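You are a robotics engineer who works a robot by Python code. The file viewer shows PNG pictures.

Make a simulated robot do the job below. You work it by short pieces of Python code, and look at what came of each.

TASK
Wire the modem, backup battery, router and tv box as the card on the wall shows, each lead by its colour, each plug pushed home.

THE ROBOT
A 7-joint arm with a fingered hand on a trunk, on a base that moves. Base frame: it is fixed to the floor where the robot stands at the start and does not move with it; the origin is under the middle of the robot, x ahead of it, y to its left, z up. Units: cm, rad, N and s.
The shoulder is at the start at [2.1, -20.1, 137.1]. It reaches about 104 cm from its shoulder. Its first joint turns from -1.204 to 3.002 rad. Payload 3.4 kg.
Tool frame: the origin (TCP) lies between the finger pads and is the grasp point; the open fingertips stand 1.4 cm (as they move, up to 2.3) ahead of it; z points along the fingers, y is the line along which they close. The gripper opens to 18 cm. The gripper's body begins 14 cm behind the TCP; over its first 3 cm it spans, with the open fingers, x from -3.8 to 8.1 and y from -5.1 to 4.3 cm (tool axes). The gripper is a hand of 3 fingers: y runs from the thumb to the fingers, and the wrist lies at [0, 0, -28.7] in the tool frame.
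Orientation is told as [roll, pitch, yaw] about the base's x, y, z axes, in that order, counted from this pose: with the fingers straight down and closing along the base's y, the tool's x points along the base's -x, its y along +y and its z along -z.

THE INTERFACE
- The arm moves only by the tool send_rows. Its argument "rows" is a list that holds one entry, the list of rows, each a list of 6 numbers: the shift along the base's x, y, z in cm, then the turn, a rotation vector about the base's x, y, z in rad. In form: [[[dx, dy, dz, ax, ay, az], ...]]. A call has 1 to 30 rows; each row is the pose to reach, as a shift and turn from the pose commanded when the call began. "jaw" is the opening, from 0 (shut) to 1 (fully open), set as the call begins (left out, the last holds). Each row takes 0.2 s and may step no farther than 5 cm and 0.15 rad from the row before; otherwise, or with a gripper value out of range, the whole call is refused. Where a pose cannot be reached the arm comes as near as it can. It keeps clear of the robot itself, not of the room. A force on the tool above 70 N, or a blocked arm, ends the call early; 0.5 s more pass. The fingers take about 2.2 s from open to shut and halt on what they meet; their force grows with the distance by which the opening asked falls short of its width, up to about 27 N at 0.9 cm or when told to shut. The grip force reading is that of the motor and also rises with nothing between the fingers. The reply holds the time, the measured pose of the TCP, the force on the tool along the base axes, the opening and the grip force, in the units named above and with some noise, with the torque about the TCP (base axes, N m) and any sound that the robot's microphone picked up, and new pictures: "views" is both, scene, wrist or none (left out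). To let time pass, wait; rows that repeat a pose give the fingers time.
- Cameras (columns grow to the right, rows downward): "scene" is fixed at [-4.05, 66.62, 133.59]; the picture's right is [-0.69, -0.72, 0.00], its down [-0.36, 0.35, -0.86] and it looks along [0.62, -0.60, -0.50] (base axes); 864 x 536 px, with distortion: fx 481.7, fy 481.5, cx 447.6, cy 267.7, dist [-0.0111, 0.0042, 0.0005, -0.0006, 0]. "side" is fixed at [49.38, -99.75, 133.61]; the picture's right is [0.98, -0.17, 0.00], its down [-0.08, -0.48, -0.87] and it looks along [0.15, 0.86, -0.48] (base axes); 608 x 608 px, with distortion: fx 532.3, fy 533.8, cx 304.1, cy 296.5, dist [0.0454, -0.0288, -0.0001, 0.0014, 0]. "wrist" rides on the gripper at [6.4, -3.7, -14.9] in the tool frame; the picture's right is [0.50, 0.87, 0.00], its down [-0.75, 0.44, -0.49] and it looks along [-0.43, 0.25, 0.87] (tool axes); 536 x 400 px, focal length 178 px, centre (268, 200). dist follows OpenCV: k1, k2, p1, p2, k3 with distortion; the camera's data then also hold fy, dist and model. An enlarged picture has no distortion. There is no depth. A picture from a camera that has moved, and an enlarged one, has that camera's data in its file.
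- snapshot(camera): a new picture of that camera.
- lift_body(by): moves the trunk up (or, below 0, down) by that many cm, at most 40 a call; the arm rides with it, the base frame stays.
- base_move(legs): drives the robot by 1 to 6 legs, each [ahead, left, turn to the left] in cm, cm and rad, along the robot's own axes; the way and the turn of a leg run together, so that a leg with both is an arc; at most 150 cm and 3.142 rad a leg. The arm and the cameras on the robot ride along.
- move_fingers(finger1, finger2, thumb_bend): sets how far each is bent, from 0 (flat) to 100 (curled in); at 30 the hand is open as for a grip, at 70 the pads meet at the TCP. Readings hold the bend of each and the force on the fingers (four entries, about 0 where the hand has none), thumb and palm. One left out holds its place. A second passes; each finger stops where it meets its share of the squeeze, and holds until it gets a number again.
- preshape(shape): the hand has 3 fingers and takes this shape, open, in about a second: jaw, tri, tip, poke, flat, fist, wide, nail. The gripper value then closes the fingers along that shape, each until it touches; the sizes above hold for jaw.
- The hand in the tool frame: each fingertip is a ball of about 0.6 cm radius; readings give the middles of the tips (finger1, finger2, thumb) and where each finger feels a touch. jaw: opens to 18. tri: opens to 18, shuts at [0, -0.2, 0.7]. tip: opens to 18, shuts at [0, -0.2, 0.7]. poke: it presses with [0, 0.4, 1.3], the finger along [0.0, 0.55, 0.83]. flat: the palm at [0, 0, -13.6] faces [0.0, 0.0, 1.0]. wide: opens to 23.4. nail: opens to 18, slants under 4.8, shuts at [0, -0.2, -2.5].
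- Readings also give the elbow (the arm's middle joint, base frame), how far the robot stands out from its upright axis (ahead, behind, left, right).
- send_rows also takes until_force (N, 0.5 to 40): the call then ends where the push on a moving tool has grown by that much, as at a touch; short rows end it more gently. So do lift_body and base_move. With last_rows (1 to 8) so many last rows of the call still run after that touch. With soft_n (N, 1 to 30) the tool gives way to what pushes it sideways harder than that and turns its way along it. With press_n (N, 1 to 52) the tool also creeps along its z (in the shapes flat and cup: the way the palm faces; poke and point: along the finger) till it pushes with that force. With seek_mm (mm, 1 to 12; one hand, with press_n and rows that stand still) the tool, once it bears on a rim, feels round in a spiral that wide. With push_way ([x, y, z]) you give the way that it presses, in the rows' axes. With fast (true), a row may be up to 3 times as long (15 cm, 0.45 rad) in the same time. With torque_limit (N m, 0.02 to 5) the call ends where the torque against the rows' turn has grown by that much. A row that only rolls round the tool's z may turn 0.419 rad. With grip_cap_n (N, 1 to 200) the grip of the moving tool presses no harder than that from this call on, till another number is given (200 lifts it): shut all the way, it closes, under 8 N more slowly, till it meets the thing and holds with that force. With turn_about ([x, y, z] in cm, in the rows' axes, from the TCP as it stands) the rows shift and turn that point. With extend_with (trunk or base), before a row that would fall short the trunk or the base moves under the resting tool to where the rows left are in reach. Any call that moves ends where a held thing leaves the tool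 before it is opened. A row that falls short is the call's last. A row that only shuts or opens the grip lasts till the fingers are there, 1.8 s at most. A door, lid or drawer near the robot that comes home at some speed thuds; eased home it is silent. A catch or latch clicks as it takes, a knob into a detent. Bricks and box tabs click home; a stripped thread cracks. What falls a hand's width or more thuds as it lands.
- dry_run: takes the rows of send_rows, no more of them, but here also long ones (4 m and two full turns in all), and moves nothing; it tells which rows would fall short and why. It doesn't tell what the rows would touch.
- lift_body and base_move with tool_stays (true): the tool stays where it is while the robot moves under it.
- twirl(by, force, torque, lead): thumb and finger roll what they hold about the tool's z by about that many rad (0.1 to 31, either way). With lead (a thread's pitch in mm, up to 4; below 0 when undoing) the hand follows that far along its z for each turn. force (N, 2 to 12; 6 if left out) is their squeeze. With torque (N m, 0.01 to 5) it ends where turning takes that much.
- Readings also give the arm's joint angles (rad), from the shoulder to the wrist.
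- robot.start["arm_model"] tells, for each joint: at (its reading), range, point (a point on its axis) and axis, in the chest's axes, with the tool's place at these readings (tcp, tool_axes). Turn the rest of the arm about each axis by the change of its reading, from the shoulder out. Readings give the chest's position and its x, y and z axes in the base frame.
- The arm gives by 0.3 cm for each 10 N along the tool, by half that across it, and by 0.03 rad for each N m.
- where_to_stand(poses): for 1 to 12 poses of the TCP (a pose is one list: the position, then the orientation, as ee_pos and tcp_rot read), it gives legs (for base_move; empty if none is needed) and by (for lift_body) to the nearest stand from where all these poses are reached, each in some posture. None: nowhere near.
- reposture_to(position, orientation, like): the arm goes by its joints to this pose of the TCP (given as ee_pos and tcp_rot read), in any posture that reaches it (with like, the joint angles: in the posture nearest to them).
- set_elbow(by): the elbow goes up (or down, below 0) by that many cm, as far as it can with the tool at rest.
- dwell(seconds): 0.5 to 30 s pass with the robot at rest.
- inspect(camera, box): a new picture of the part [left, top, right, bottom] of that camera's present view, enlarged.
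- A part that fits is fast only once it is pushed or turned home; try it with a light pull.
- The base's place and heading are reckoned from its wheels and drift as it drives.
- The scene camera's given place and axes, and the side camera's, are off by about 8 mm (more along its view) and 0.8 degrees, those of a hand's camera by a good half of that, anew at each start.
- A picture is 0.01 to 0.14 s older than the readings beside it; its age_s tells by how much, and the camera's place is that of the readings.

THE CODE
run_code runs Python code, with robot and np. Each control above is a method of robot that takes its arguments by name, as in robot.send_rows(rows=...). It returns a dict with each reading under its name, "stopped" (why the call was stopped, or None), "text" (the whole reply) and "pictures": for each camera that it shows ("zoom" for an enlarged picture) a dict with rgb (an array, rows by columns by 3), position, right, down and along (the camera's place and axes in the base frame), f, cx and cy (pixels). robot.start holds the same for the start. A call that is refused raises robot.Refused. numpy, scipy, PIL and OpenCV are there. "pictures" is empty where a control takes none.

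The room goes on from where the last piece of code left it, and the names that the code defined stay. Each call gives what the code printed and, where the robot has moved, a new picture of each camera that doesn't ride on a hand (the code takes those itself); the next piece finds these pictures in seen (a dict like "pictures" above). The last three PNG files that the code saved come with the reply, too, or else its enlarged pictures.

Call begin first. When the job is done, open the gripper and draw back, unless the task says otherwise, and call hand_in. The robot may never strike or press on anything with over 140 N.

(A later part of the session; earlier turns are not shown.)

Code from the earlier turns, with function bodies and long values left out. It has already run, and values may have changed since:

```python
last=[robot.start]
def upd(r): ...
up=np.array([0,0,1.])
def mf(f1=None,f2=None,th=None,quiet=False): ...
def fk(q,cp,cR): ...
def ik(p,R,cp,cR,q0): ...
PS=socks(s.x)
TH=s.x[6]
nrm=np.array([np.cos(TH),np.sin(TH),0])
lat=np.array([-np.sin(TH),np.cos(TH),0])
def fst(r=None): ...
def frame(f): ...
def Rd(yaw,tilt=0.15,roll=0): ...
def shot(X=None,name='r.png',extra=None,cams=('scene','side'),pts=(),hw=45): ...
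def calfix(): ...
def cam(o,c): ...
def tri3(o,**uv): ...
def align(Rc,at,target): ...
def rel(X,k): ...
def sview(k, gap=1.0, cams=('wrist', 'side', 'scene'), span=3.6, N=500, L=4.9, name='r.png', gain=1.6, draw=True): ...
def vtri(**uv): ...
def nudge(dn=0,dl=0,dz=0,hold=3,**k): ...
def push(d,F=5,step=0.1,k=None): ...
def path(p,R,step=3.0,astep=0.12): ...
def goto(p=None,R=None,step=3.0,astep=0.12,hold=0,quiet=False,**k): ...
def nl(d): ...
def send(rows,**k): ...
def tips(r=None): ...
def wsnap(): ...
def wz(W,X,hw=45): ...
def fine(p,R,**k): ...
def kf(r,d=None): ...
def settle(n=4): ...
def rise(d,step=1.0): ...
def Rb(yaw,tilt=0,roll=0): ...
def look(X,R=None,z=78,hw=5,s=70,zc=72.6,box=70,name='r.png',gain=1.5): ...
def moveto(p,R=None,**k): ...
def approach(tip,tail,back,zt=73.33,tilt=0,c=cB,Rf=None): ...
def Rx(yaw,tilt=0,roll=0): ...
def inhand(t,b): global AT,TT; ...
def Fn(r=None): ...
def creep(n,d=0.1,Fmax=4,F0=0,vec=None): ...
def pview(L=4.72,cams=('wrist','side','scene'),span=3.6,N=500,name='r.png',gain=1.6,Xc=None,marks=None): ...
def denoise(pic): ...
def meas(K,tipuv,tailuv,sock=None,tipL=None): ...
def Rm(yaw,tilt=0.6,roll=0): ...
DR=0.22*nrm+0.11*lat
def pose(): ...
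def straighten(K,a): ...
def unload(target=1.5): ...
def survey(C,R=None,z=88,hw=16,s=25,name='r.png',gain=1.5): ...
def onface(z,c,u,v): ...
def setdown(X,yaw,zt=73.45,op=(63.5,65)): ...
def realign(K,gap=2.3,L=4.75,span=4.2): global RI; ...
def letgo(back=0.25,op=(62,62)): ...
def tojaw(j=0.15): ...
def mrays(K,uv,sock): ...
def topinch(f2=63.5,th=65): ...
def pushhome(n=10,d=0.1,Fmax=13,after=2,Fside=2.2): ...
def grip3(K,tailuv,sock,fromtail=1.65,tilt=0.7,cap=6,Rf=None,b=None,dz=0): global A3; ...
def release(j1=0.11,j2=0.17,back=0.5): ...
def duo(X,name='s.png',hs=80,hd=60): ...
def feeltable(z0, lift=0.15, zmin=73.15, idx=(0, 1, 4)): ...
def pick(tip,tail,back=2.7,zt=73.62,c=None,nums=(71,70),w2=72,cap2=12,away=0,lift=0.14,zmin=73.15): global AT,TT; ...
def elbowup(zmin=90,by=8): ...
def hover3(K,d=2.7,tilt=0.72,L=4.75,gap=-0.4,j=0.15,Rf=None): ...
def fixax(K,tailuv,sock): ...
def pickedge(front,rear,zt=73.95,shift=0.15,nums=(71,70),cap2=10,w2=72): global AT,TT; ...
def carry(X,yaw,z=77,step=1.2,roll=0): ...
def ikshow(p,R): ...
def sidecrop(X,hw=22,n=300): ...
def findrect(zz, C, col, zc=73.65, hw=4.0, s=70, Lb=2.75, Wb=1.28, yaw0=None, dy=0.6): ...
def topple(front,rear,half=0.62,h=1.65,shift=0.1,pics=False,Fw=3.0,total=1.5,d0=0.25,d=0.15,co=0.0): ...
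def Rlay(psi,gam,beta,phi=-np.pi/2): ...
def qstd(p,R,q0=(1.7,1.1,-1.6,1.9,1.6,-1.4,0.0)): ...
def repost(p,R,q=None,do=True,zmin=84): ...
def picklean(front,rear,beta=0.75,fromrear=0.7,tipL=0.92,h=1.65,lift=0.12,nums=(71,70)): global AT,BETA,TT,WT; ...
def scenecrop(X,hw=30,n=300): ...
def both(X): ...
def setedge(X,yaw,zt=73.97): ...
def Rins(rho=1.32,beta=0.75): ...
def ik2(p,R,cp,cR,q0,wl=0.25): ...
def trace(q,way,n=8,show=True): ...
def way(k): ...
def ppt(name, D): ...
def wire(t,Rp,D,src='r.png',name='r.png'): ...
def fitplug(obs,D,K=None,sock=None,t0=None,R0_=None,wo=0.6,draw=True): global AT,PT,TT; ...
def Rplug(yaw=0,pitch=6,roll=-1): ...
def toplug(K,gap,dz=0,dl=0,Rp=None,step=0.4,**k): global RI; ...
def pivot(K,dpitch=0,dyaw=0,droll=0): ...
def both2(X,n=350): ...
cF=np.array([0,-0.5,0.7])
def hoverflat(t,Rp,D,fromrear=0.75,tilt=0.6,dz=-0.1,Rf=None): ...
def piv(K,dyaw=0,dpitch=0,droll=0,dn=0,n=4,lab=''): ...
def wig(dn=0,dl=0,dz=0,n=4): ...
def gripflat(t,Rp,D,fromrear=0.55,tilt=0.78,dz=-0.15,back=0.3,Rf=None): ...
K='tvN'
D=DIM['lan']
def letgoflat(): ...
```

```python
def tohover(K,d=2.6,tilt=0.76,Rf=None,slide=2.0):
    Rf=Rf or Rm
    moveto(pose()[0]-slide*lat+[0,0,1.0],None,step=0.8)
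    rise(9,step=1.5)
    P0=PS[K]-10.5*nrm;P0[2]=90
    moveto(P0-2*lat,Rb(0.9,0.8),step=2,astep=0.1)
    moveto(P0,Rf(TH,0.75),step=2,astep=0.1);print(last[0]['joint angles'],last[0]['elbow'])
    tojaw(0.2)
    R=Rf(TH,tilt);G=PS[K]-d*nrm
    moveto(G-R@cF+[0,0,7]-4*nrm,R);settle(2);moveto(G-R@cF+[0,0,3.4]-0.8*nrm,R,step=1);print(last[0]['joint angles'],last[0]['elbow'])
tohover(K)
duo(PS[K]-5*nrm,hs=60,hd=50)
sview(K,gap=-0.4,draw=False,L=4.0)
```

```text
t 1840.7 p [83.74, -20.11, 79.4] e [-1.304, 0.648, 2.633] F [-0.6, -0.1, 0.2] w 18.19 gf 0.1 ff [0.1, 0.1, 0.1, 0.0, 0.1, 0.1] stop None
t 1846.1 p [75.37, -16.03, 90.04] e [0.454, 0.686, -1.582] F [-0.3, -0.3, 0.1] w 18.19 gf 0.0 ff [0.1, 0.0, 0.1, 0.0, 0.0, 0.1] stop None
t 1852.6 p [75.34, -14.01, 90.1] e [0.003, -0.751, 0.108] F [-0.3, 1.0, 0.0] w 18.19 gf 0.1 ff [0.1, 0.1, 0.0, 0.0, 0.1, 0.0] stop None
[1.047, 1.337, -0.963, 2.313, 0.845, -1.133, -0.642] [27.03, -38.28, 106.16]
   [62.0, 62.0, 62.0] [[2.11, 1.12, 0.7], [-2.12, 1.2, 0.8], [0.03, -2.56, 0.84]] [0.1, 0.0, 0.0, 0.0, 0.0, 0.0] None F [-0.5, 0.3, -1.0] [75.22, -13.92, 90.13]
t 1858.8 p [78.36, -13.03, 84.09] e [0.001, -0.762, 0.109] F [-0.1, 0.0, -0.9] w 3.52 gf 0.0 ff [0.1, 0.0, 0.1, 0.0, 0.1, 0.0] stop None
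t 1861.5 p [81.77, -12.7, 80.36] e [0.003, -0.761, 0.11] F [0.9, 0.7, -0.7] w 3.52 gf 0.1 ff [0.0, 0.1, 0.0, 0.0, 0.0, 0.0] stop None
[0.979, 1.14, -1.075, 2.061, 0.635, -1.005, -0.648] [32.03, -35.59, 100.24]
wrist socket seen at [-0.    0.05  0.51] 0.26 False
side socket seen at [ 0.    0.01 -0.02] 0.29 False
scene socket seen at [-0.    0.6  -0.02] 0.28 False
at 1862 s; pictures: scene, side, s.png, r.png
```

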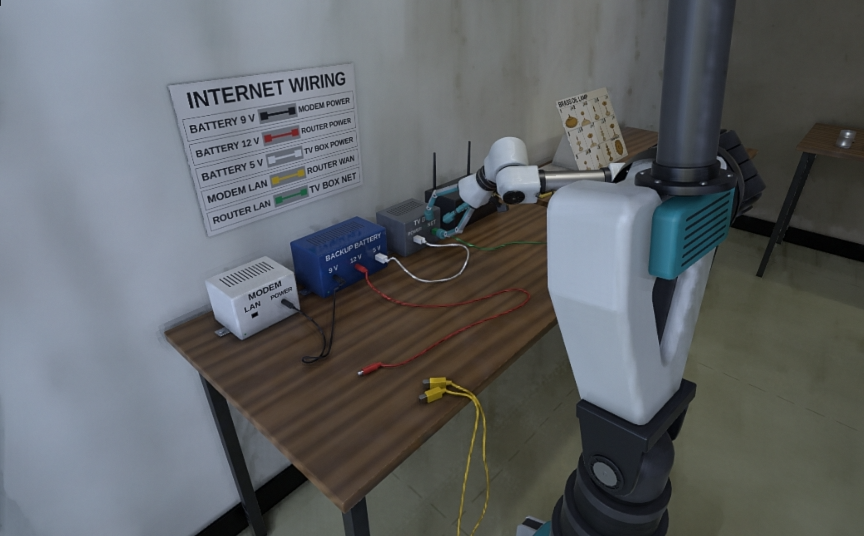

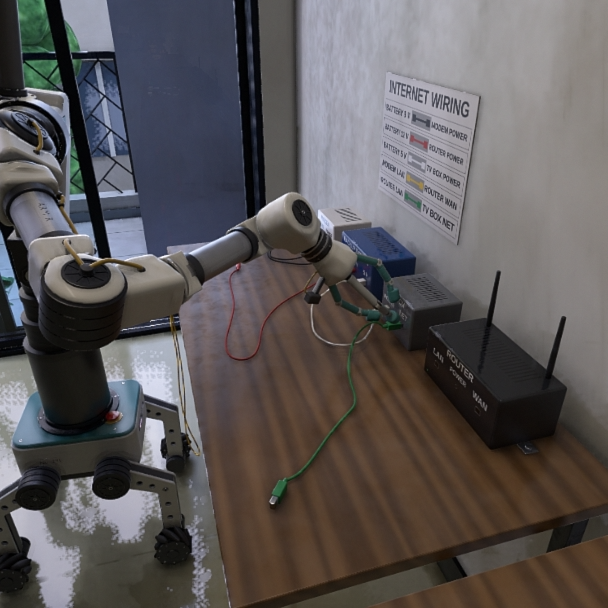

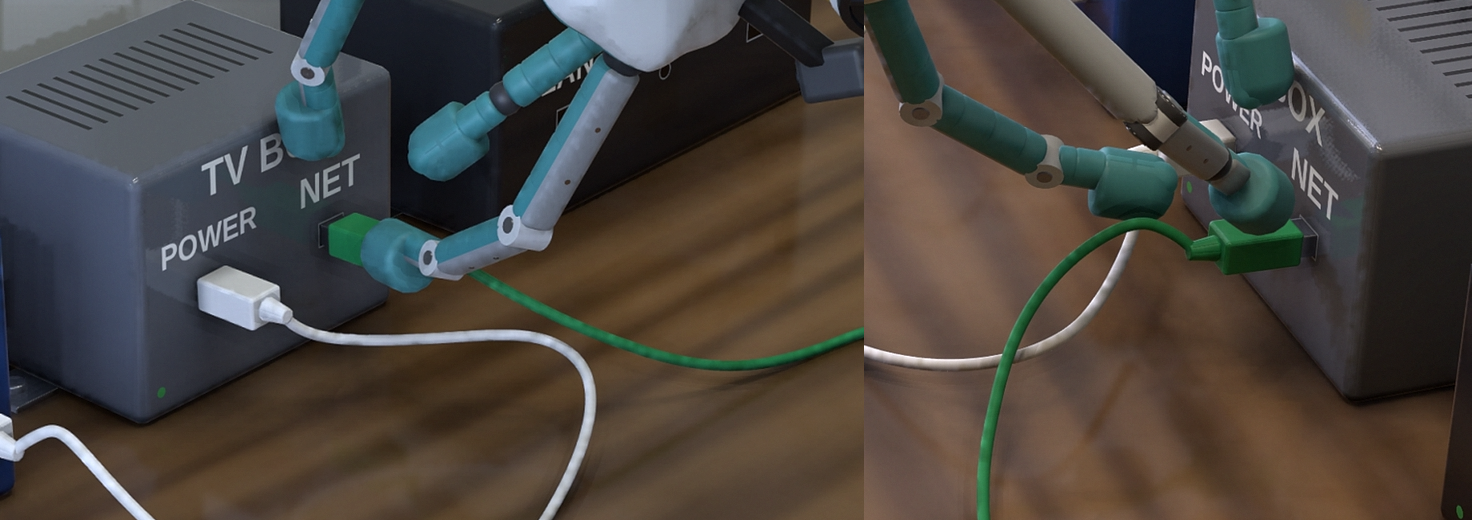

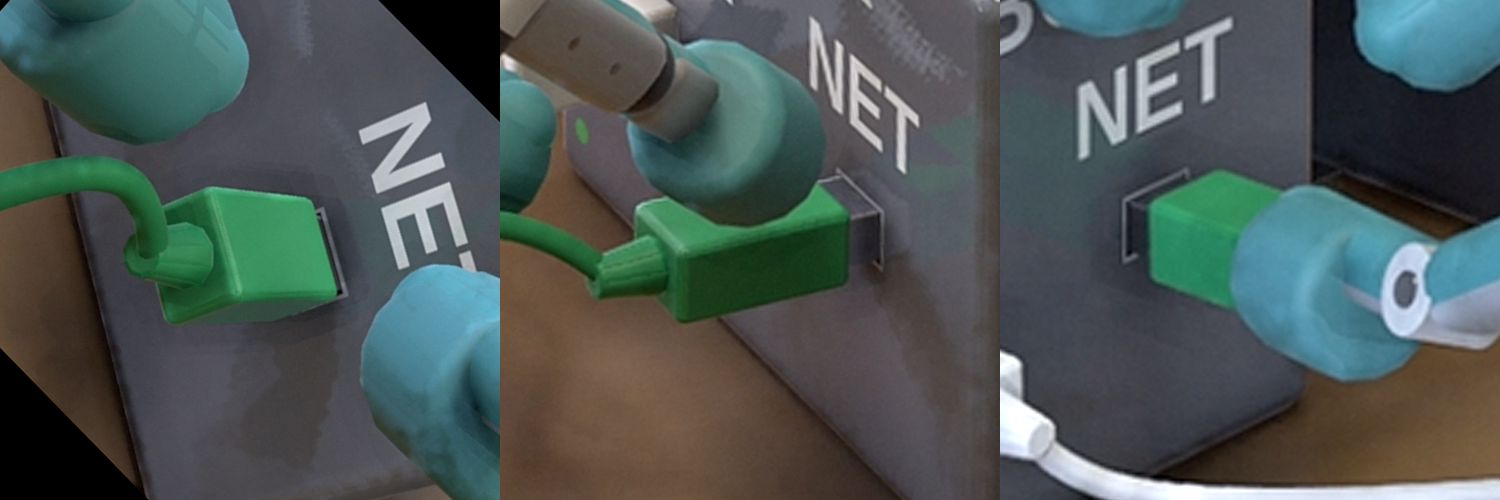

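```python
obs={'wrist':dict(rlt=(207,187),flt=(312,197),frt=(336,295),rrt=(239,300),rrb=(169,324)),
'side':dict(frt=(848,211),frb=(847,284),rrb=(682,323),rrt=(683,252),rlt=(637,206)),
'scene':dict(flt=(1149,203),frt=(1220,169),flb=(1150,281))}
sock={'side':(859,220),'scene':(1156.5,216)}
t,Rp=fitplug(obs,D,K,sock=sock,t0=PS[K]+0.9*nrm)
G,R=gripflat(t,Rp,D,tilt=0.77,fromrear=0.65)
send([[0]*6]*4,jaw=0.16);fst()
moveto(G-R@cF,R,step=0.15,hold=1);fst()
sview(K,gap=-0.4,draw=False,L=4.0)
```

```text
tip [0.81 0.03 0.05] yaw,pitch(down+),roll(left up+) [ 0.1   1.32 -0.53] rms 2.4 offs [-8. 12.  0. -1.  0.  0.]
in hand TT [-0.76 -0.48  5.99] a [-0.71  0.    0.71] n [-0.71  0.01 -0.71]
t 1862.8 p [81.97, -12.66, 79.71] e [-0.006, -0.764, 0.113] F [0.2, 0.5, -0.7] w 3.52 gf 0.1 ff [0.1, 0.1, 0.0, 0.1, 0.1, 0.0] stop None
t 1864.6 p [82.28, -12.62, 77.04] e [0.003, -0.773, 0.105] F [-0.4, -0.2, 0.1] w 3.52 gf 0.1 ff [0.0, 0.1, 0.0, 0.0, 0.1, 0.1] stop None
   [62.0, 62.0, 62.0] [[2.11, 1.12, 0.7], [-2.12, 1.2, 0.8], [0.03, -2.56, 0.84]] [0.0, 0.1, 0.0, 0.0, 0.1, 0.1] None F [-0.4, -0.2, 0.1] [82.28, -12.62, 77.04]
   [64.0, 64.0, 64.0] [[1.79, 1.05, 0.68], [-1.69, 1.07, 0.74], [-0.02, -2.14, 0.86]] [0.0, 0.1, 0.0, 0.0, 0.0, 0.1] None F [-0.1, -0.1, -0.7] [82.28, -12.63, 77.04]
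t 1866.7 p [82.35, -12.58, 77.26] e [0.004, -0.775, 0.108] F [0.7, 0.3, -0.2] w 2.86 gf 0.0 ff [0.0, 0.0, 0.1, 0.0, 0.0, 0.0] stop None
   [64.0, 64.0, 64.0] [[1.79, 1.05, 0.68], [-1.69, 1.07, 0.74], [-0.02, -2.14, 0.86]] [0.0, 0.0, 0.1, 0.0, 0.0, 0.0] None F [0.7, 0.3, -0.2] [82.35, -12.58, 77.26]
wrist socket seen at [-0.   -0.05  0.78] 0.32 False
side socket seen at [-0.    0.01 -0.02] 0.26 False
scene socket seen at [-0.    0.6  -0.62] 0.28 False
at 1867 s; pictures: scene, side, w.png, r.png
```

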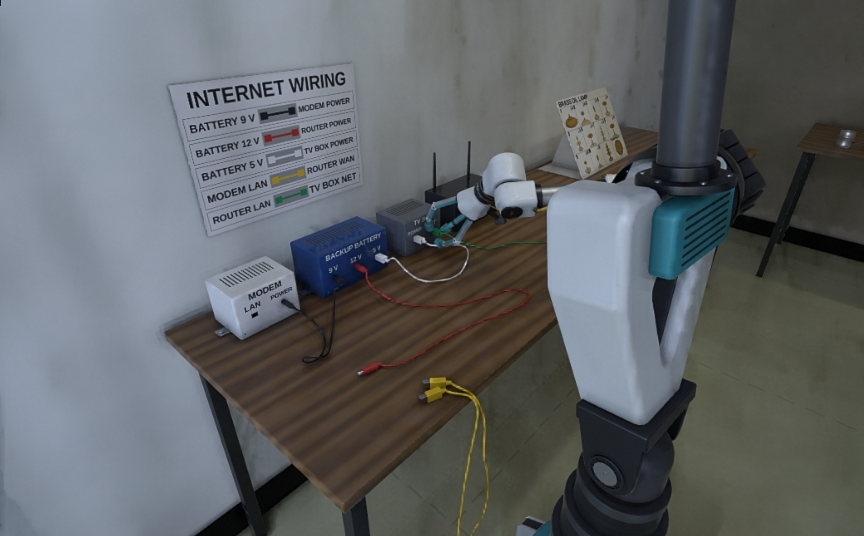

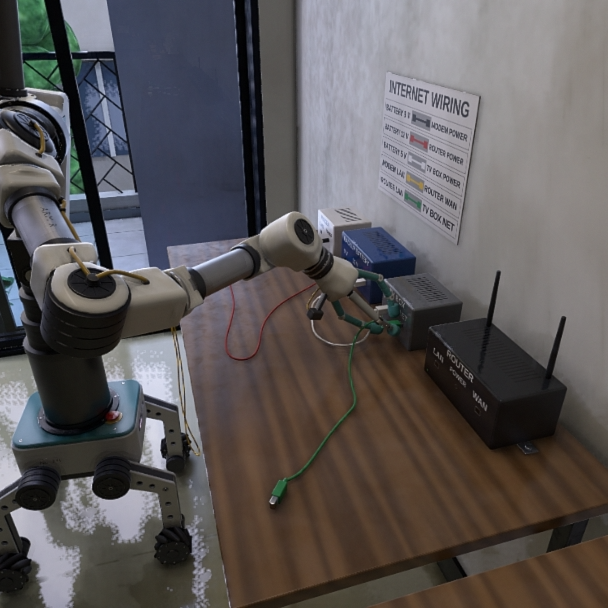

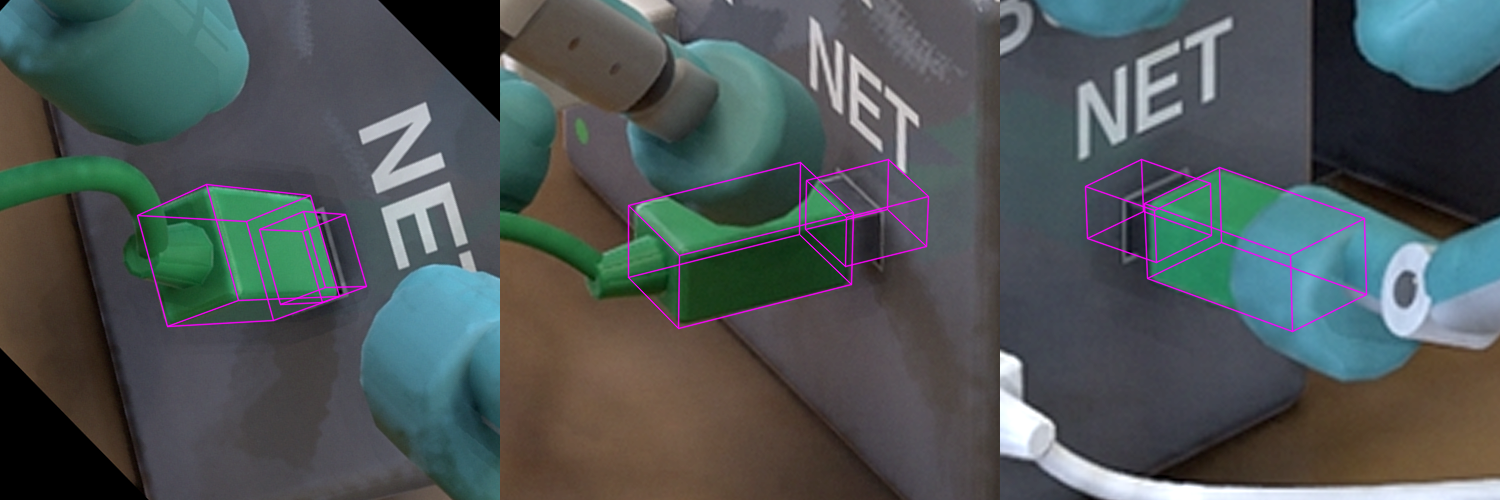

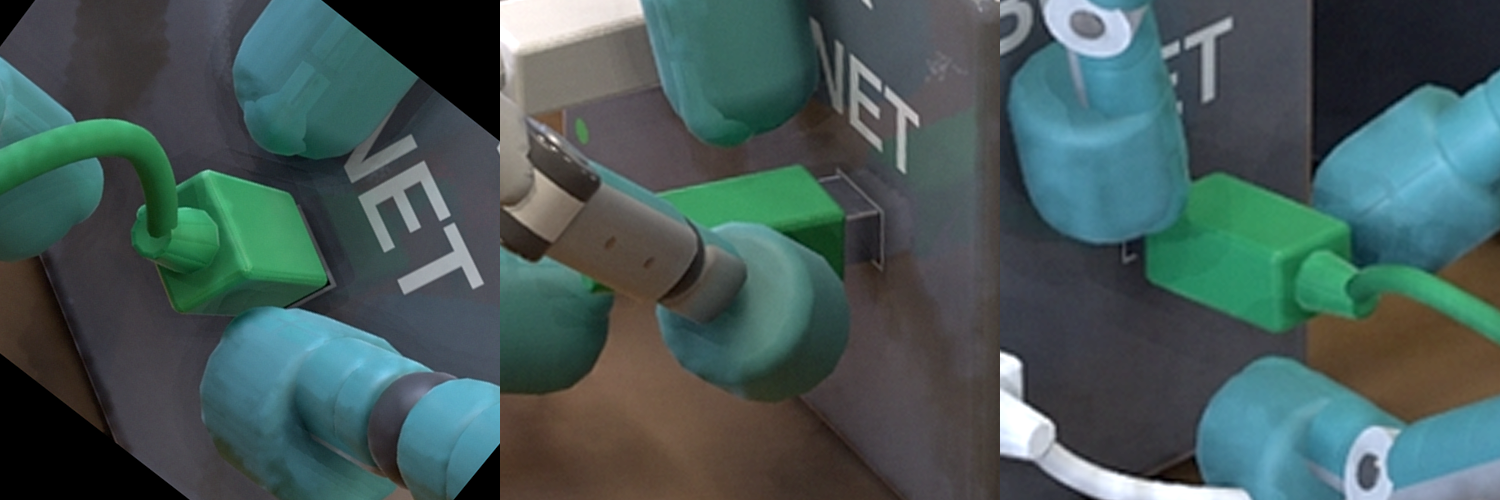

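```python
def close3(caps=(6,12)):
    for c in caps:
        r=send([[0]*6]*4,jaw=0.0,grip_cap_n=c);upd(robot.dwell(seconds=0.8));fst();F=Fn();print(F)
        if abs(F[1])>1.0 or abs(F[2])>1.0: wig(0,float(np.clip(0.06*F[1],-0.15,0.15)),float(np.clip(0.06*F[2],-0.15,0.15)))
close3((6,12,16))
sn=pushhome(12,Fmax=12.5,Fside=3.5)
sview(K,gap=-0.4,draw=False,L=4.0)
```

```text
[66.0, 67.0, 65.0] [[1.29, 0.85, 0.68], [-1.26, 0.71, 0.77], [-0.03, -1.62, 0.66]] [4.3, 2.2, 0.0, 0.0, 5.4, 0.0] [[0.98, 0.44, 0.8], [-0.89, 0.26, 1.0], [0.02, -1.27, 0.7]] F [-0.2, 0.6, 0.3] [82.36, -12.6, 77.26]
[-0.11 -0.25  0.25]
   [67.0, 68.0, 65.0] [[1.19, 0.69, 0.69], [-1.11, 0.59, 0.56], [-0.03, -1.62, 0.66]] [8.1, 5.1, 0.0, 0.0, 10.6, 0.0] [[0.91, 0.35, 0.83], [-0.92, 0.27, 0.72], [0.07, -1.31, 0.68]] F [-0.5, -0.3, -0.7] [82.36, -12.59, 77.26]
[-0.52 -0.18  0.18]
   [67.0, 68.0, 65.0] [[1.19, 0.69, 0.69], [-1.11, 0.59, 0.56], [-0.03, -1.62, 0.66]] [10.8, 7.3, 0.0, 0.1, 14.4, 0.0] [[1.08, 0.41, 0.76], [-0.86, 0.31, 0.89], [-0.03, -1.29, 0.72]] F [-0.8, -0.3, 0.4] [82.35, -12.58, 77.25]
[-0.66  0.14 -0.12]
0.1 F [-2.75  1.08 -0.16] [[-0.95, 0.57, 0.63], [-0.03, -1.62, 0.66]] [13.6, 10.7, 18.7]  
0.2 F [-4.14  1.14 -0.19] [[-0.87, 0.5, 0.65], [0.05, -1.7, 0.65]] [13.8, 10.7, 19.2]  
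0.3 F [-6.43  0.75  0.32] [[-0.87, 0.5, 0.65], [0.05, -1.7, 0.65]] [13.6, 11.7, 20.1]  
0.4 F [-9.24  1.24  0.26] [[-0.87, 0.5, 0.65], [0.05, -1.7, 0.65]] [13.7, 11.9, 20.8]  
0.5 F [-9.71  1.42  0.99] [[-0.87, 0.5, 0.65], [0.05, -1.7, 0.65]] [13.5, 12.7, 21.0]  
0.6 F [-10.8    1.67   0.52] [[-0.87, 0.5, 0.65], [0.05, -1.7, 0.65]] [13.5, 12.6, 20.9]  
0.7 F [-12.15   1.46   0.53] [[-0.87, 0.5, 0.65], [-0.04, -1.71, 0.52]] [12.7, 12.5, 21.3]  
0.8 F [-13.04   1.67   1.65] [[-0.87, 0.5, 0.65], [-0.04, -1.71, 0.52]] [12.2, 13.6, 22.7]  
wrist socket seen at [-0.   -0.49  0.8 ] 0.25 False
side socket seen at [ 0.    0.02 -0.26] 0.24 False
scene socket seen at [-0.    0.33  0.37] 0.18 False
at 1881 s; pictures: scene, side, r.png
```

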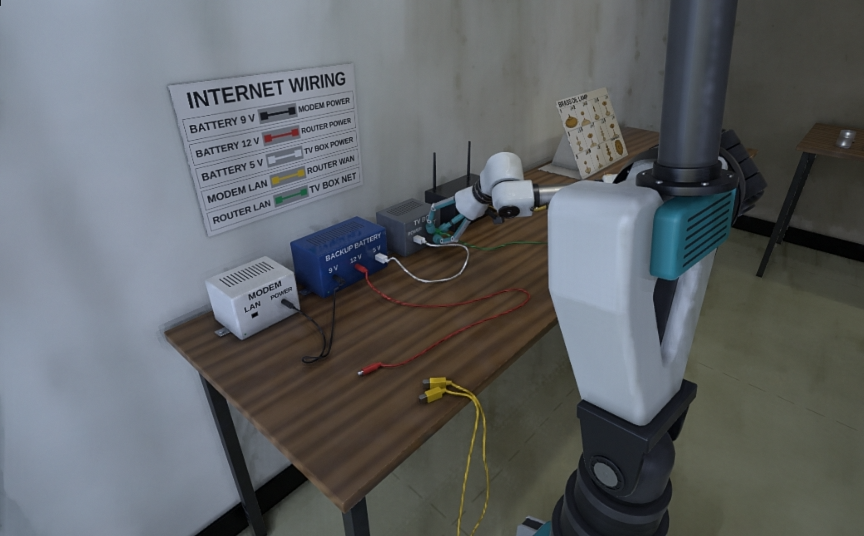

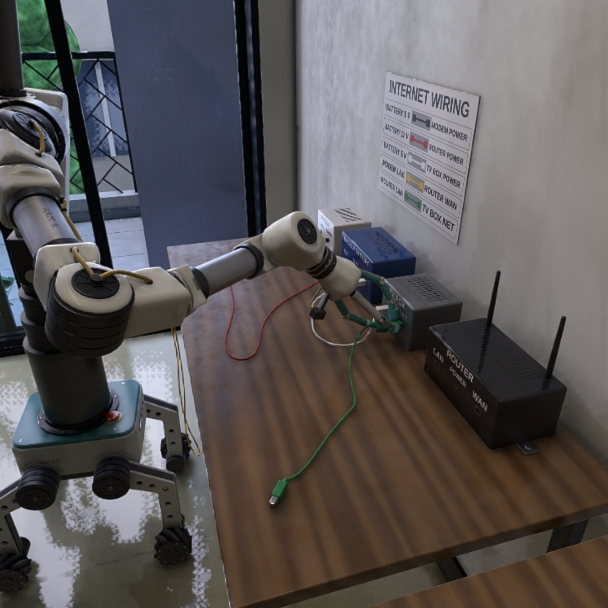

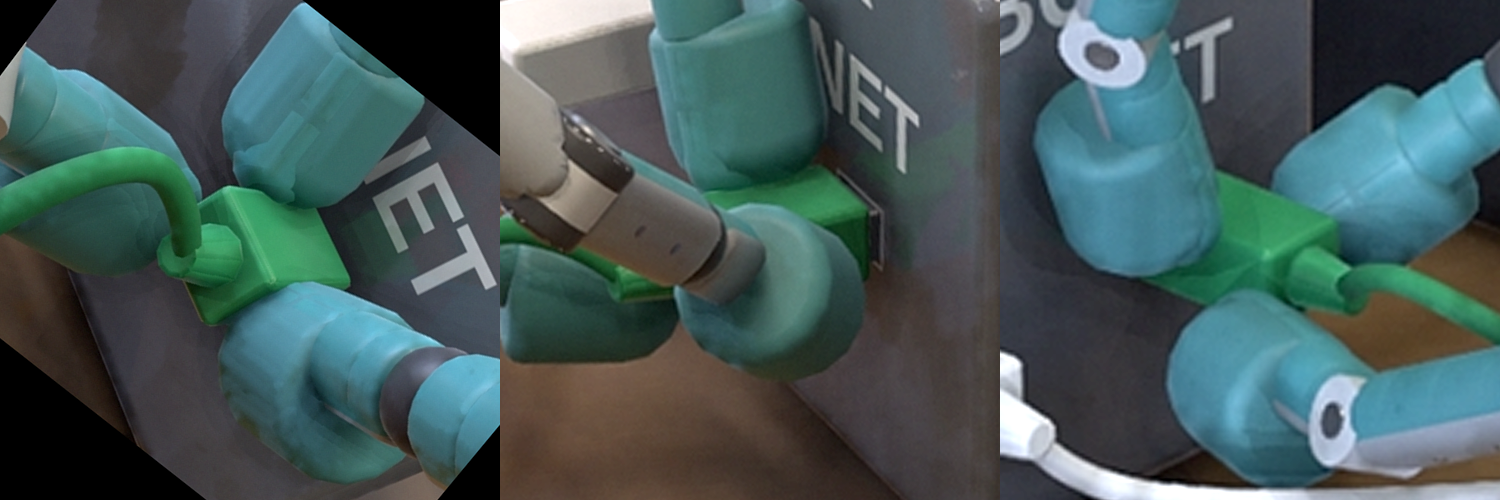

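```python
sn=wig(0,0.08,0.06)
if not sn: sn=pushhome(5,Fmax=16.5,Fside=3.5) is not None
sview(K,gap=-0.4,draw=False,L=4.0)
```

```text
(0, 0.08, 0.06) [-8.    0.81  0.12] [11.9, 12.1, 22.1]  
0.1 F [-8.91  0.95  0.15] [[-0.87, 0.5, 0.65], [-0.05, -1.82, 0.62]] [11.7, 12.4, 21.8]  
0.2 F [-9.81  0.79 -0.1 ] [[-0.87, 0.5, 0.65], [-0.05, -1.82, 0.62]] [11.8, 12.8, 22.1]  ['heard: snap']
0.3 F [-10.03   0.46  -0.07] [[-0.87, 0.5, 0.65], [-0.05, -1.82, 0.62]] [11.4, 12.7, 22.1]  
0.4 F [-12.41   0.3   -0.06] [[-0.86, 0.6, 0.5], [-0.05, -1.82, 0.62]] [11.1, 13.0, 23.0]  
wrist socket seen at [-0.   -0.23  0.8 ] 0.23 False
side socket seen at [-0.   -0.51  0.02] 0.24 False
scene socket seen at [0.   0.53 0.59] 0.16 False
at 1888 s; pictures: scene, side, r.png
```

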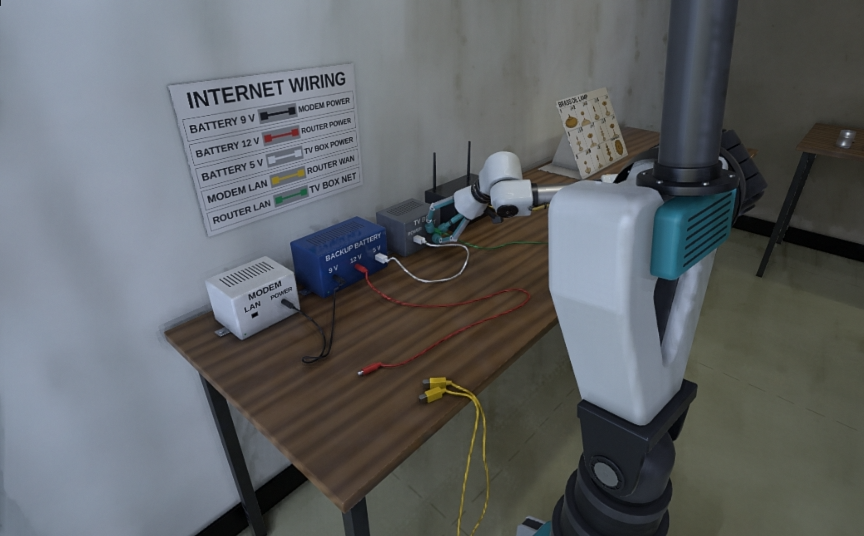

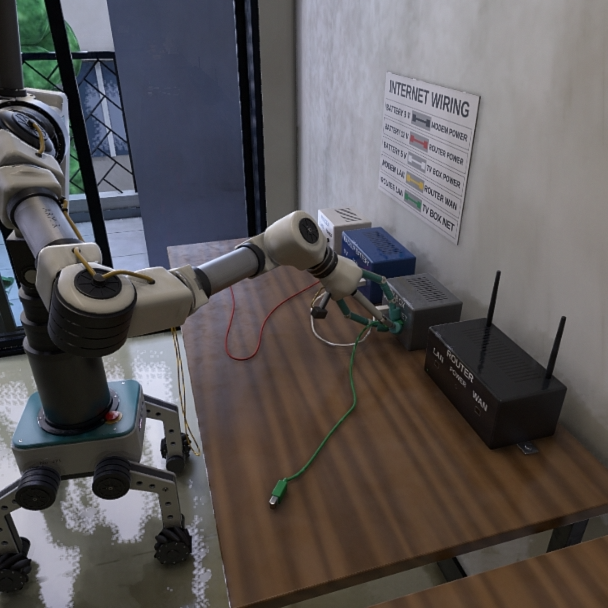

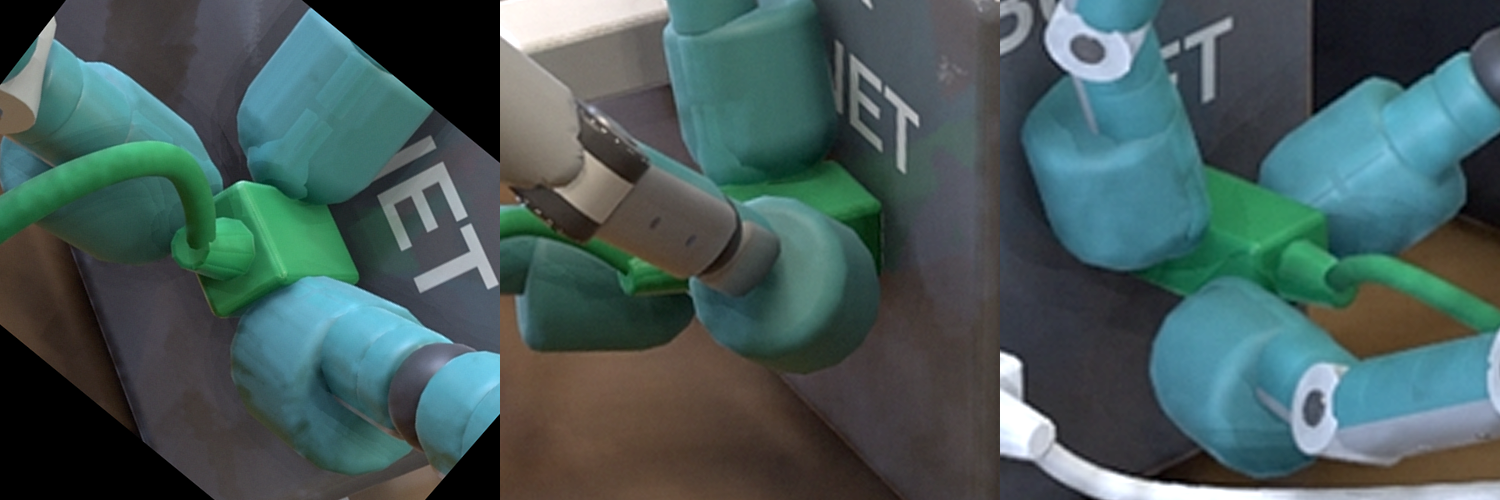

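```python
pushhome(4,Fmax=16.5,Fside=3.5)
sview(K,gap=-0.4,draw=False,L=4.0)
```

```text
0.1 F [-13.03  -0.15   0.03] [[-0.8, 0.48, 0.47], [-0.05, -1.82, 0.62]] [11.0, 13.2, 22.7]  
0.2 F [-15.87   0.33   0.65] [[-0.8, 0.48, 0.47], [-0.05, -1.82, 0.62]] [11.1, 13.7, 23.0]  
0.3 F [-17.01   0.09   0.45] [[-0.8, 0.48, 0.47], [-0.05, -1.82, 0.62]] [11.1, 13.8, 23.0]  
wrist socket seen at [-0.    0.09  0.8 ] 0.36 False
side socket seen at [ 0.   -0.6   0.06] 0.22 False
scene socket seen at [ 0.  -0.6 -0.8] 0.14 False
at 1892 s; pictures: scene, side, r.png
```

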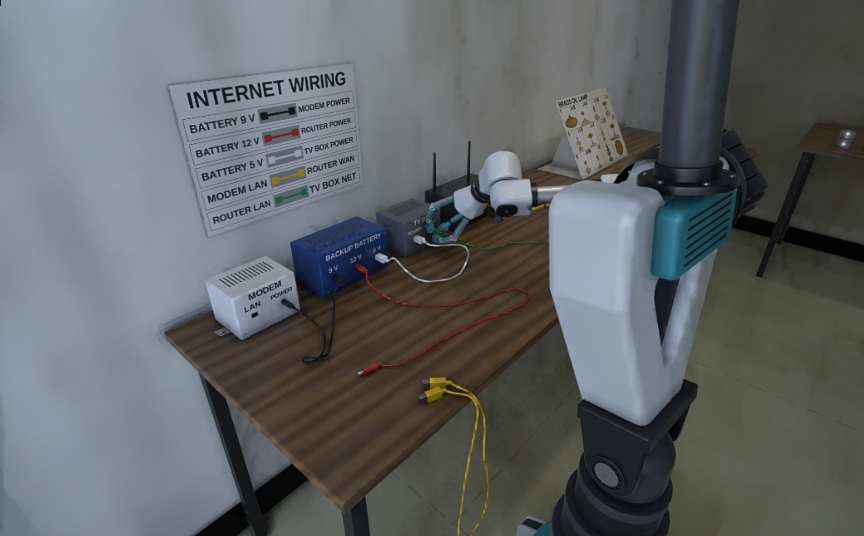

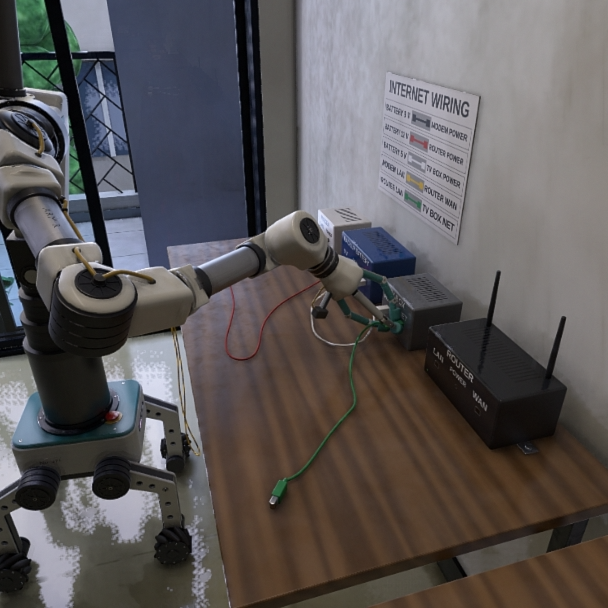

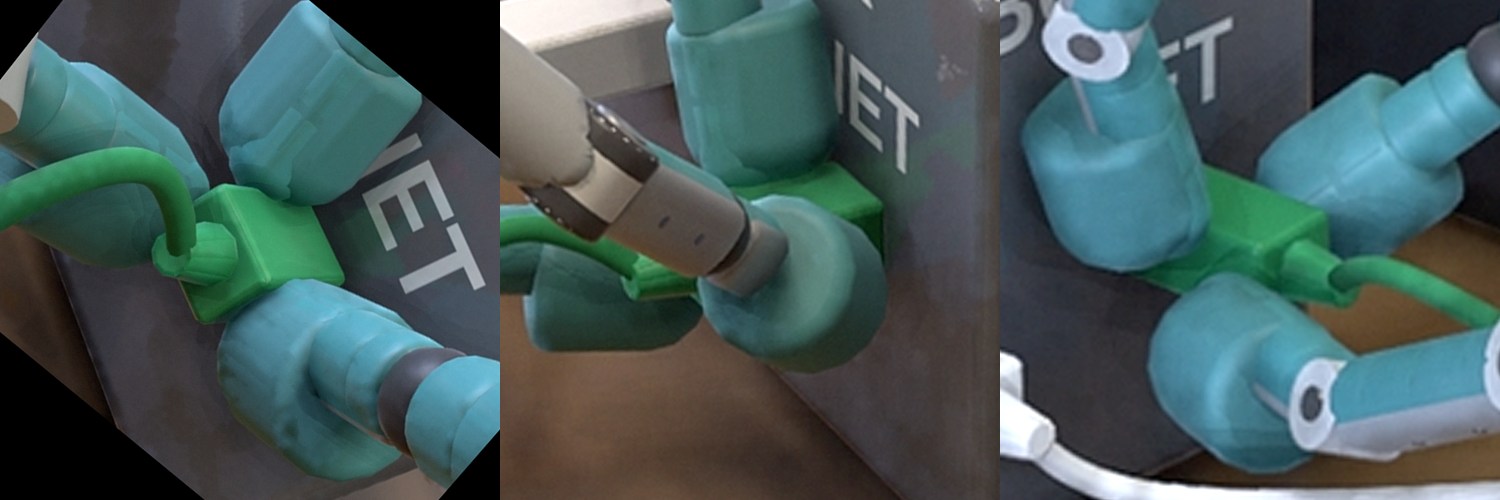

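```python
def release2(j1=0.15,j2=0.21,back=0.5,dl=0.0):
    send([list(np.r_[0.1*nrm,0,0,0])]*2)
    r=send([[0]*6]*4,jaw=j1);fst()
    moveto(pose()[0]-back*nrm,None,step=0.25)
    r=send([[0]*6]*3,jaw=j2);fst()
    if dl: moveto(pose()[0]+dl*lat,None,step=0.25)
    moveto(pose()[0]+[0,0,3.2]-0.4*nrm,None,step=0.6);fst();moveto(pose()[0]+[0,0,4]-3*nrm,None,step=1.5)
unload(-0.5)
release2(dl=0.3,back=0.55)
sview(K,gap=-0.4,draw=False,L=4.0)
```

```text
backed 1.0 [ 0.34 -1.19 -0.22] None
   [64.0, 65.0, 64.0] [[1.67, 0.92, 0.61], [-1.59, 0.9, 0.69], [-0.06, -2.0, 0.71]] [0.0, 0.3, 0.0, 0.0, 0.4, 0.0] [None, [-2.71, 1.19, 0.66], [-0.02, -1.45, 0.79]] F [-0.1, 0.0, 0.3] [83.02, -12.62, 77.29]
t 1901.9 p [82.7, -12.5, 77.21] e [0.005, -0.771, 0.107] F [1.2, -1.6, 0.6] w 2.7 gf 0.1 ff [0.0, 0.0, 0.1, 0.0, 1.0, 0.1] stop None
   [62.0, 62.0, 61.0] [[2.21, 1.2, 0.75], [-2.21, 1.3, 0.69], [0.01, -2.47, 0.66]] [0.0, 0.0, 0.1, 0.0, 0.1, 0.0] None F [0.3, -0.2, 1.0] [82.67, -12.47, 77.21]
t 1903.7 p [82.52, -12.17, 77.23] e [0.005, -0.771, 0.107] F [0.4, 0.6, 0.9] w 3.78 gf 0.1 ff [0.1, 0.0, 0.0, 0.1, 0.0, 0.1] stop None
t 1905.4 p [82.08, -12.28, 80.4] e [0.005, -0.771, 0.107] F [0.0, 0.2, 0.0] w 3.78 gf 0.0 ff [0.0, 0.0, 0.1, 0.0, 0.0, 0.1] stop None
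   [62.0, 62.0, 61.0] [[2.21, 1.2, 0.75], [-2.21, 1.3, 0.69], [0.01, -2.47, 0.66]] [0.0, 0.0, 0.1, 0.0, 0.0, 0.1] None F [0.0, 0.2, 0.0] [82.08, -12.28, 80.4]
t 1906.8 p [78.93, -12.61, 84.36] e [0.005, -0.771, 0.107] F [-0.1, 0.3, 0.8] w 3.78 gf 0.1 ff [0.0, 0.0, 0.0, 0.1, 0.0, 0.1] stop None
wrist socket seen at [0.   0.08 0.51] 0.27 False
side socket seen at [ 0.   -0.6  -0.01] 0.25 False
scene socket seen at [-0.   -0.37  0.63] 0.19 False
at 1907 s; pictures: scene, side, r.png
```

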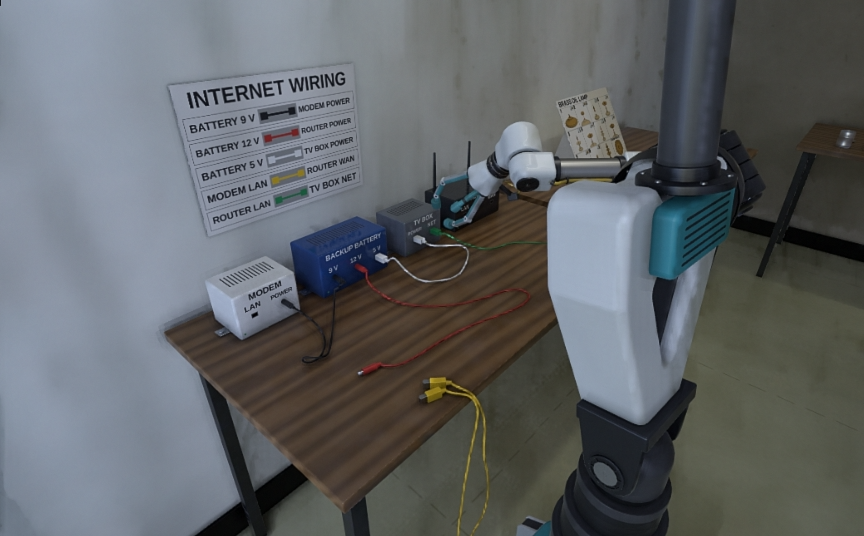

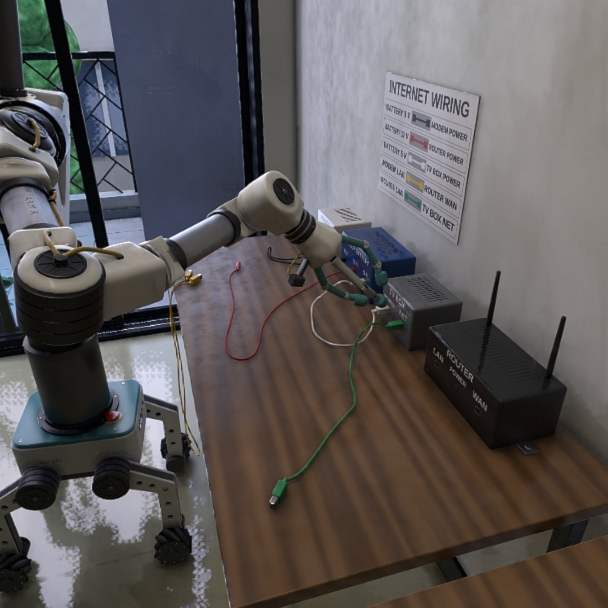

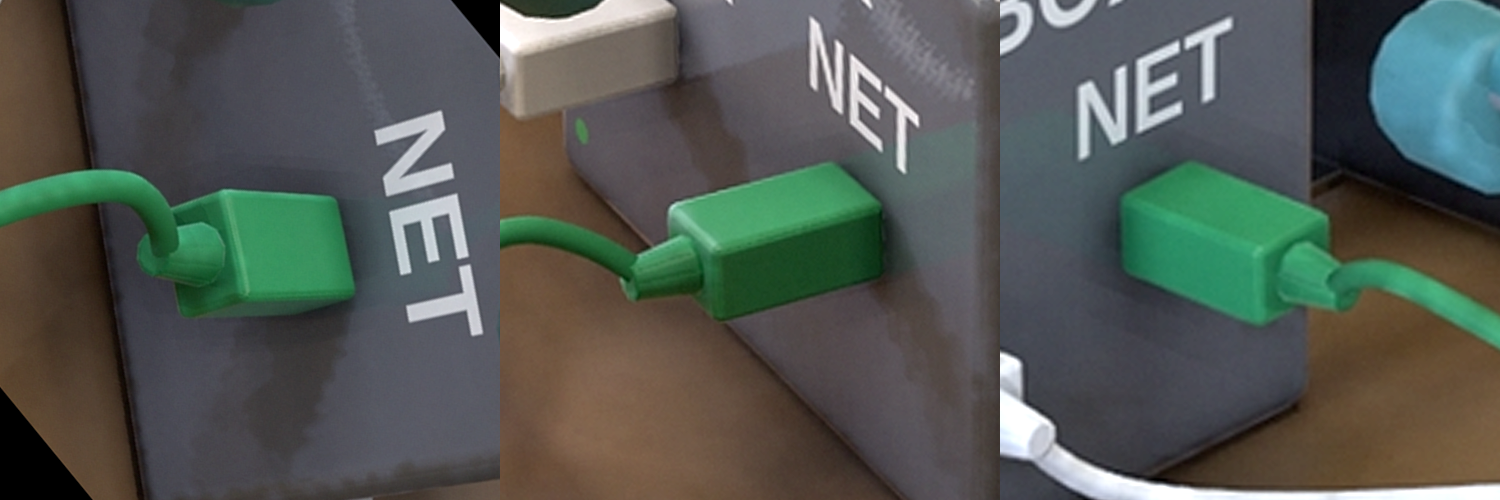

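```python
obs={'side':dict(frt=(882,204),frb=(881,277),rrb=(720,321),rrt=(718,246),flt=(835,162),rlt=(669,206)),
'scene':dict(flt=(1119,196),frt=(1191,160),flb=(1121,272),rlb=(1261,325),rlt=(1261,251),rrt=(1329,213))}
t,Rp=fitplug(obs,D,K,sock=sock,t0=PS[K]+1.3*nrm,draw=False)
moveto(np.array([66,0,92.]),Rb(0.6));print(last[0]['joint angles'],last[0]['elbow'])
topinch()
moveto(np.array([58,20,97.]),Rb(1.0));print(last[0]['joint angles'],last[0]['elbow'])
survey([58,30],R=Rb(1.0),z=97,hw=24,s=19)
```

```text
tip [1.39 0.01 0.01] yaw,pitch(down+),roll(left up+) [ 0.05  0.4  -3.02] rms 2.0 offs [ 0. -0.  0.  0.]
in hand TT [-0.28 -0.95 11.08] a [-0.71 -0.    0.7 ] n [-0.7   0.06 -0.71]
t 1911.9 p [66.15, 0.28, 92.17] e [-0.003, -0.004, -2.046] F [-0.4, 0.8, -0.5] w 3.78 gf 0.0 ff [0.2, 0.0, 0.0, 0.0, 0.0, 0.0] stop None
[1.847, 0.859, -1.456, 2.061, 1.74, -1.723, 1.691] [44.6, -28.56, 115.54]
   [100.0, 100.0, 70.0] [[-2.48, -1.3, -18.69], [3.76, -3.33, -8.03], [0.05, 5.72, -1.05]] [0.0, 0.0, 0.0, 0.0, 0.0, 0.0] None F [0.1, 0.8, 0.0] [66.16, 0.24, 92.2]
   [100.0, 63.0, 65.0] [[-2.55, -1.36, -18.71], [-1.98, 1.13, 0.83], [-0.06, -1.76, 0.74]] [0.0, 0.0, 0.0, 0.0, 0.0, 0.0] None F [-0.2, 0.1, 0.6] [66.16, 0.25, 92.19]
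t 1924.2 p [58.25, 20.18, 96.75] e [0.006, -0.003, -1.651] F [0.2, 0.5, -0.2] w 18.15 gf 0.0 ff [0.1, 0.0, 0.0, 0.0, 0.0, 0.1] stop None
[1.922, 0.445, -1.372, 2.105, 1.864, -1.726, 1.775] [52.24, -15.28, 119.42]
t 1927.2 p [60.1, 26.06, 97.11] e [-0.004, 0.004, -1.651] F [-0.9, -0.3, -0.2] w 18.15 gf 0.1 ff [0.0, 0.0, 0.0, 0.0, 0.1, 0.0] stop None
at 1927 s; pictures: scene, side, r.png
```

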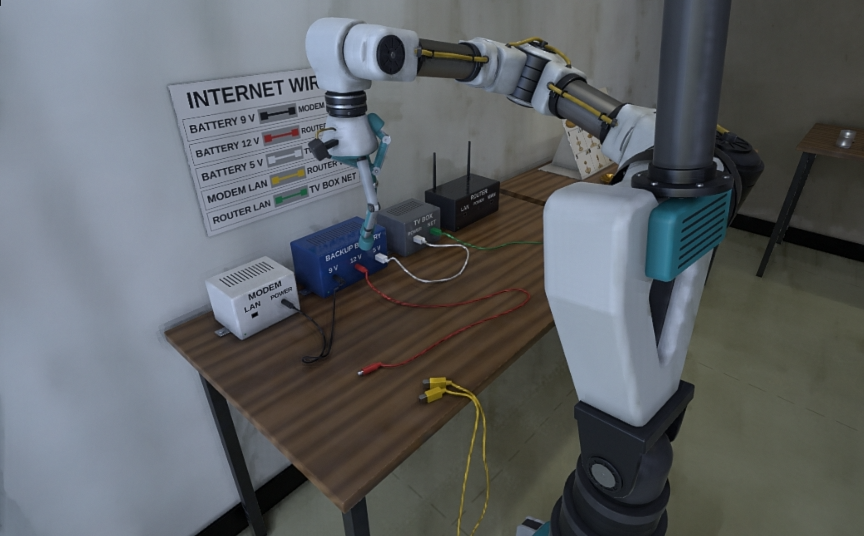

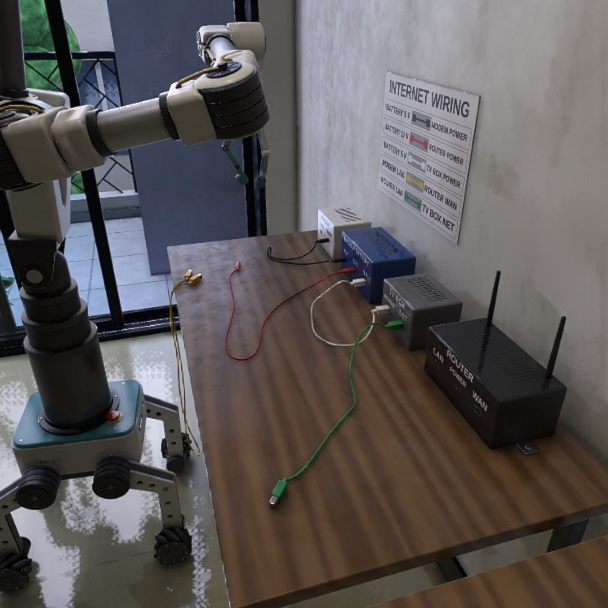

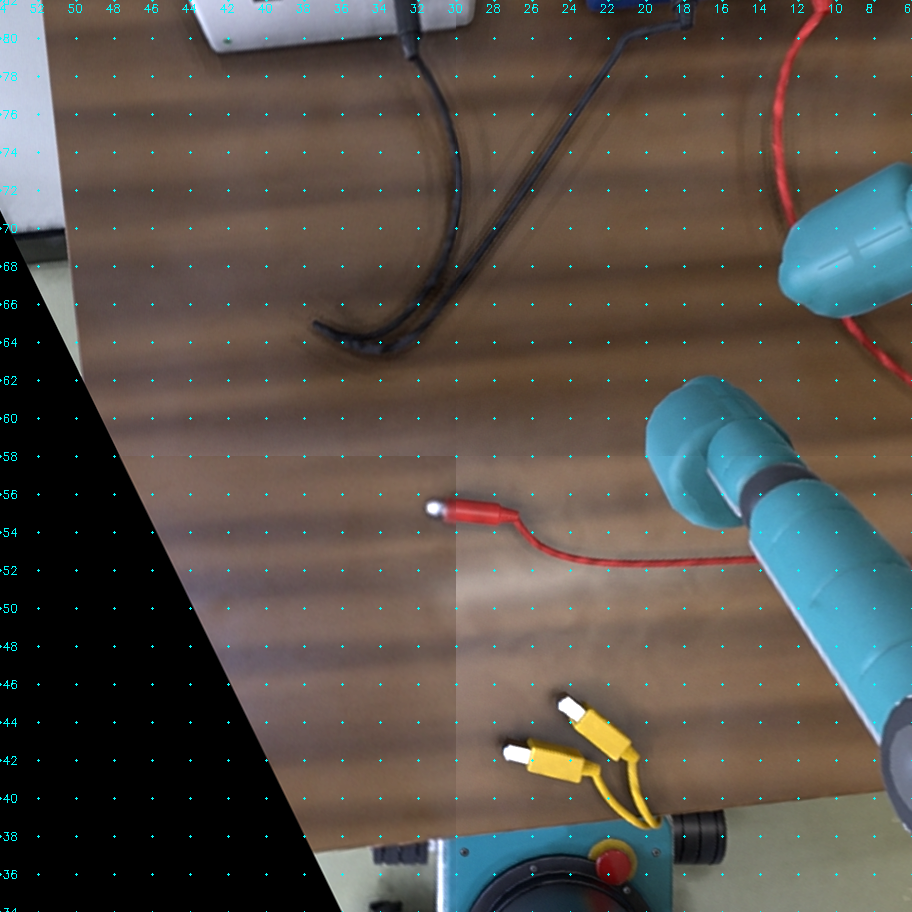

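```python
RIflat=Rplug(0,5,0)@np.array([[0.61,0.38,0.70],np.cross([0.65,-0.75,-0.16],[0.61,0.38,0.70]),[0.65,-0.75,-0.16]])
U,_,Vt=np.linalg.svd(RIflat);RIflat=U@Vt
r=last[0];cp=np.array(r['chest position']);cR=np.array(r['chest axes']).T;print(cp,cR)
def iktest(p,R,q0,shift=(0,0,0)):
    q,e=ik(np.array(p)+DR,R,cp+np.array(shift),cR,np.array(q0,float));_,_,pts=fk(q,cp+np.array(shift),cR);print('  ',q,round(e,2),'elbow',pts[3],'wrist',pts[5])
for k in ['modemLAN','rLAN','rWAN']:
    print(k);iktest(PS[k]-2.5*nrm-1*lat+up,RIflat,[0.66,1.1,-0.6,1.42,2.5,-0.78,1.04]);iktest(PS[k]-2.2*nrm+0.6*up,Rm(TH,0.77),[0.98,1.14,-1.07,2.06,0.63,-1.0,-0.65])
print('rP');iktest(PS['rP']-2.5*nrm+0.7*up,Rb(TH),[1.79,1.11,-1.38,2.0,1.7,-1.78,1.9]);iktest(PS['rP']-2.2*nrm+0.6*up,Rm(TH,0.7),[0.98,1.14,-1.07,2.06,0.63,-1.0,-0.65])
duo([38.5,19.7,45],hs=130,hd=130)
```

```text
[ 15.86  18.3  111.99] [[ 0.99  0.    0.16]
 [-0.    1.   -0.  ]
 [-0.16  0.    0.99]]
modemLAN
   [ 0.37 -0.01 -0.58  1.82  0.56 -0.71  2.08] 0.0 elbow [28.19  1.02 74.76] wrist [60.31 15.95 83.93]
   [ 1.19  0.01 -1.51  1.64  0.27 -1.56 -0.12] 0.0 elbow [50.78  1.58 92.28] wrist [57.91 36.86 97.87]
rLAN
   [ 1.11  0.7   0.14  0.36  1.61 -1.59  0.8 ] 0.02 elbow [ 43.04 -26.23  97.58] wrist [ 67.5  -50.19  83.95]
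   [ 0.81  1.2  -0.85  1.74  0.92 -0.75 -1.08] 0.0 elbow [ 29.09 -35.97 100.38] wrist [ 65.13 -29.29  97.87]
rWAN
   [ 1.11  0.8   0.17  0.35  1.57 -1.53  0.82] 7.13 elbow [ 40.75 -29.14  99.24] wrist [ 62.87 -56.06  87.21]
   [ 0.86  1.17 -0.73  1.38  1.3  -0.76 -1.6 ] 0.0 elbow [ 30.4  -35.53 100.44] wrist [ 66.53 -42.18  97.87]
rP
   [ 1.64  0.53 -1.55  0.36  1.57 -1.49  0.8 ] 0.02 elbow [ 52.23 -17.72 108.88] wrist [ 85.37 -33.59 106.07]
   [ 0.92  1.18 -0.85  1.55  1.16 -0.82 -1.35] 0.0 elbow [ 30.56 -35.72 101.23] wrist [ 67.31 -35.58  99.22]
at 1927 s; pictures: s.png
```

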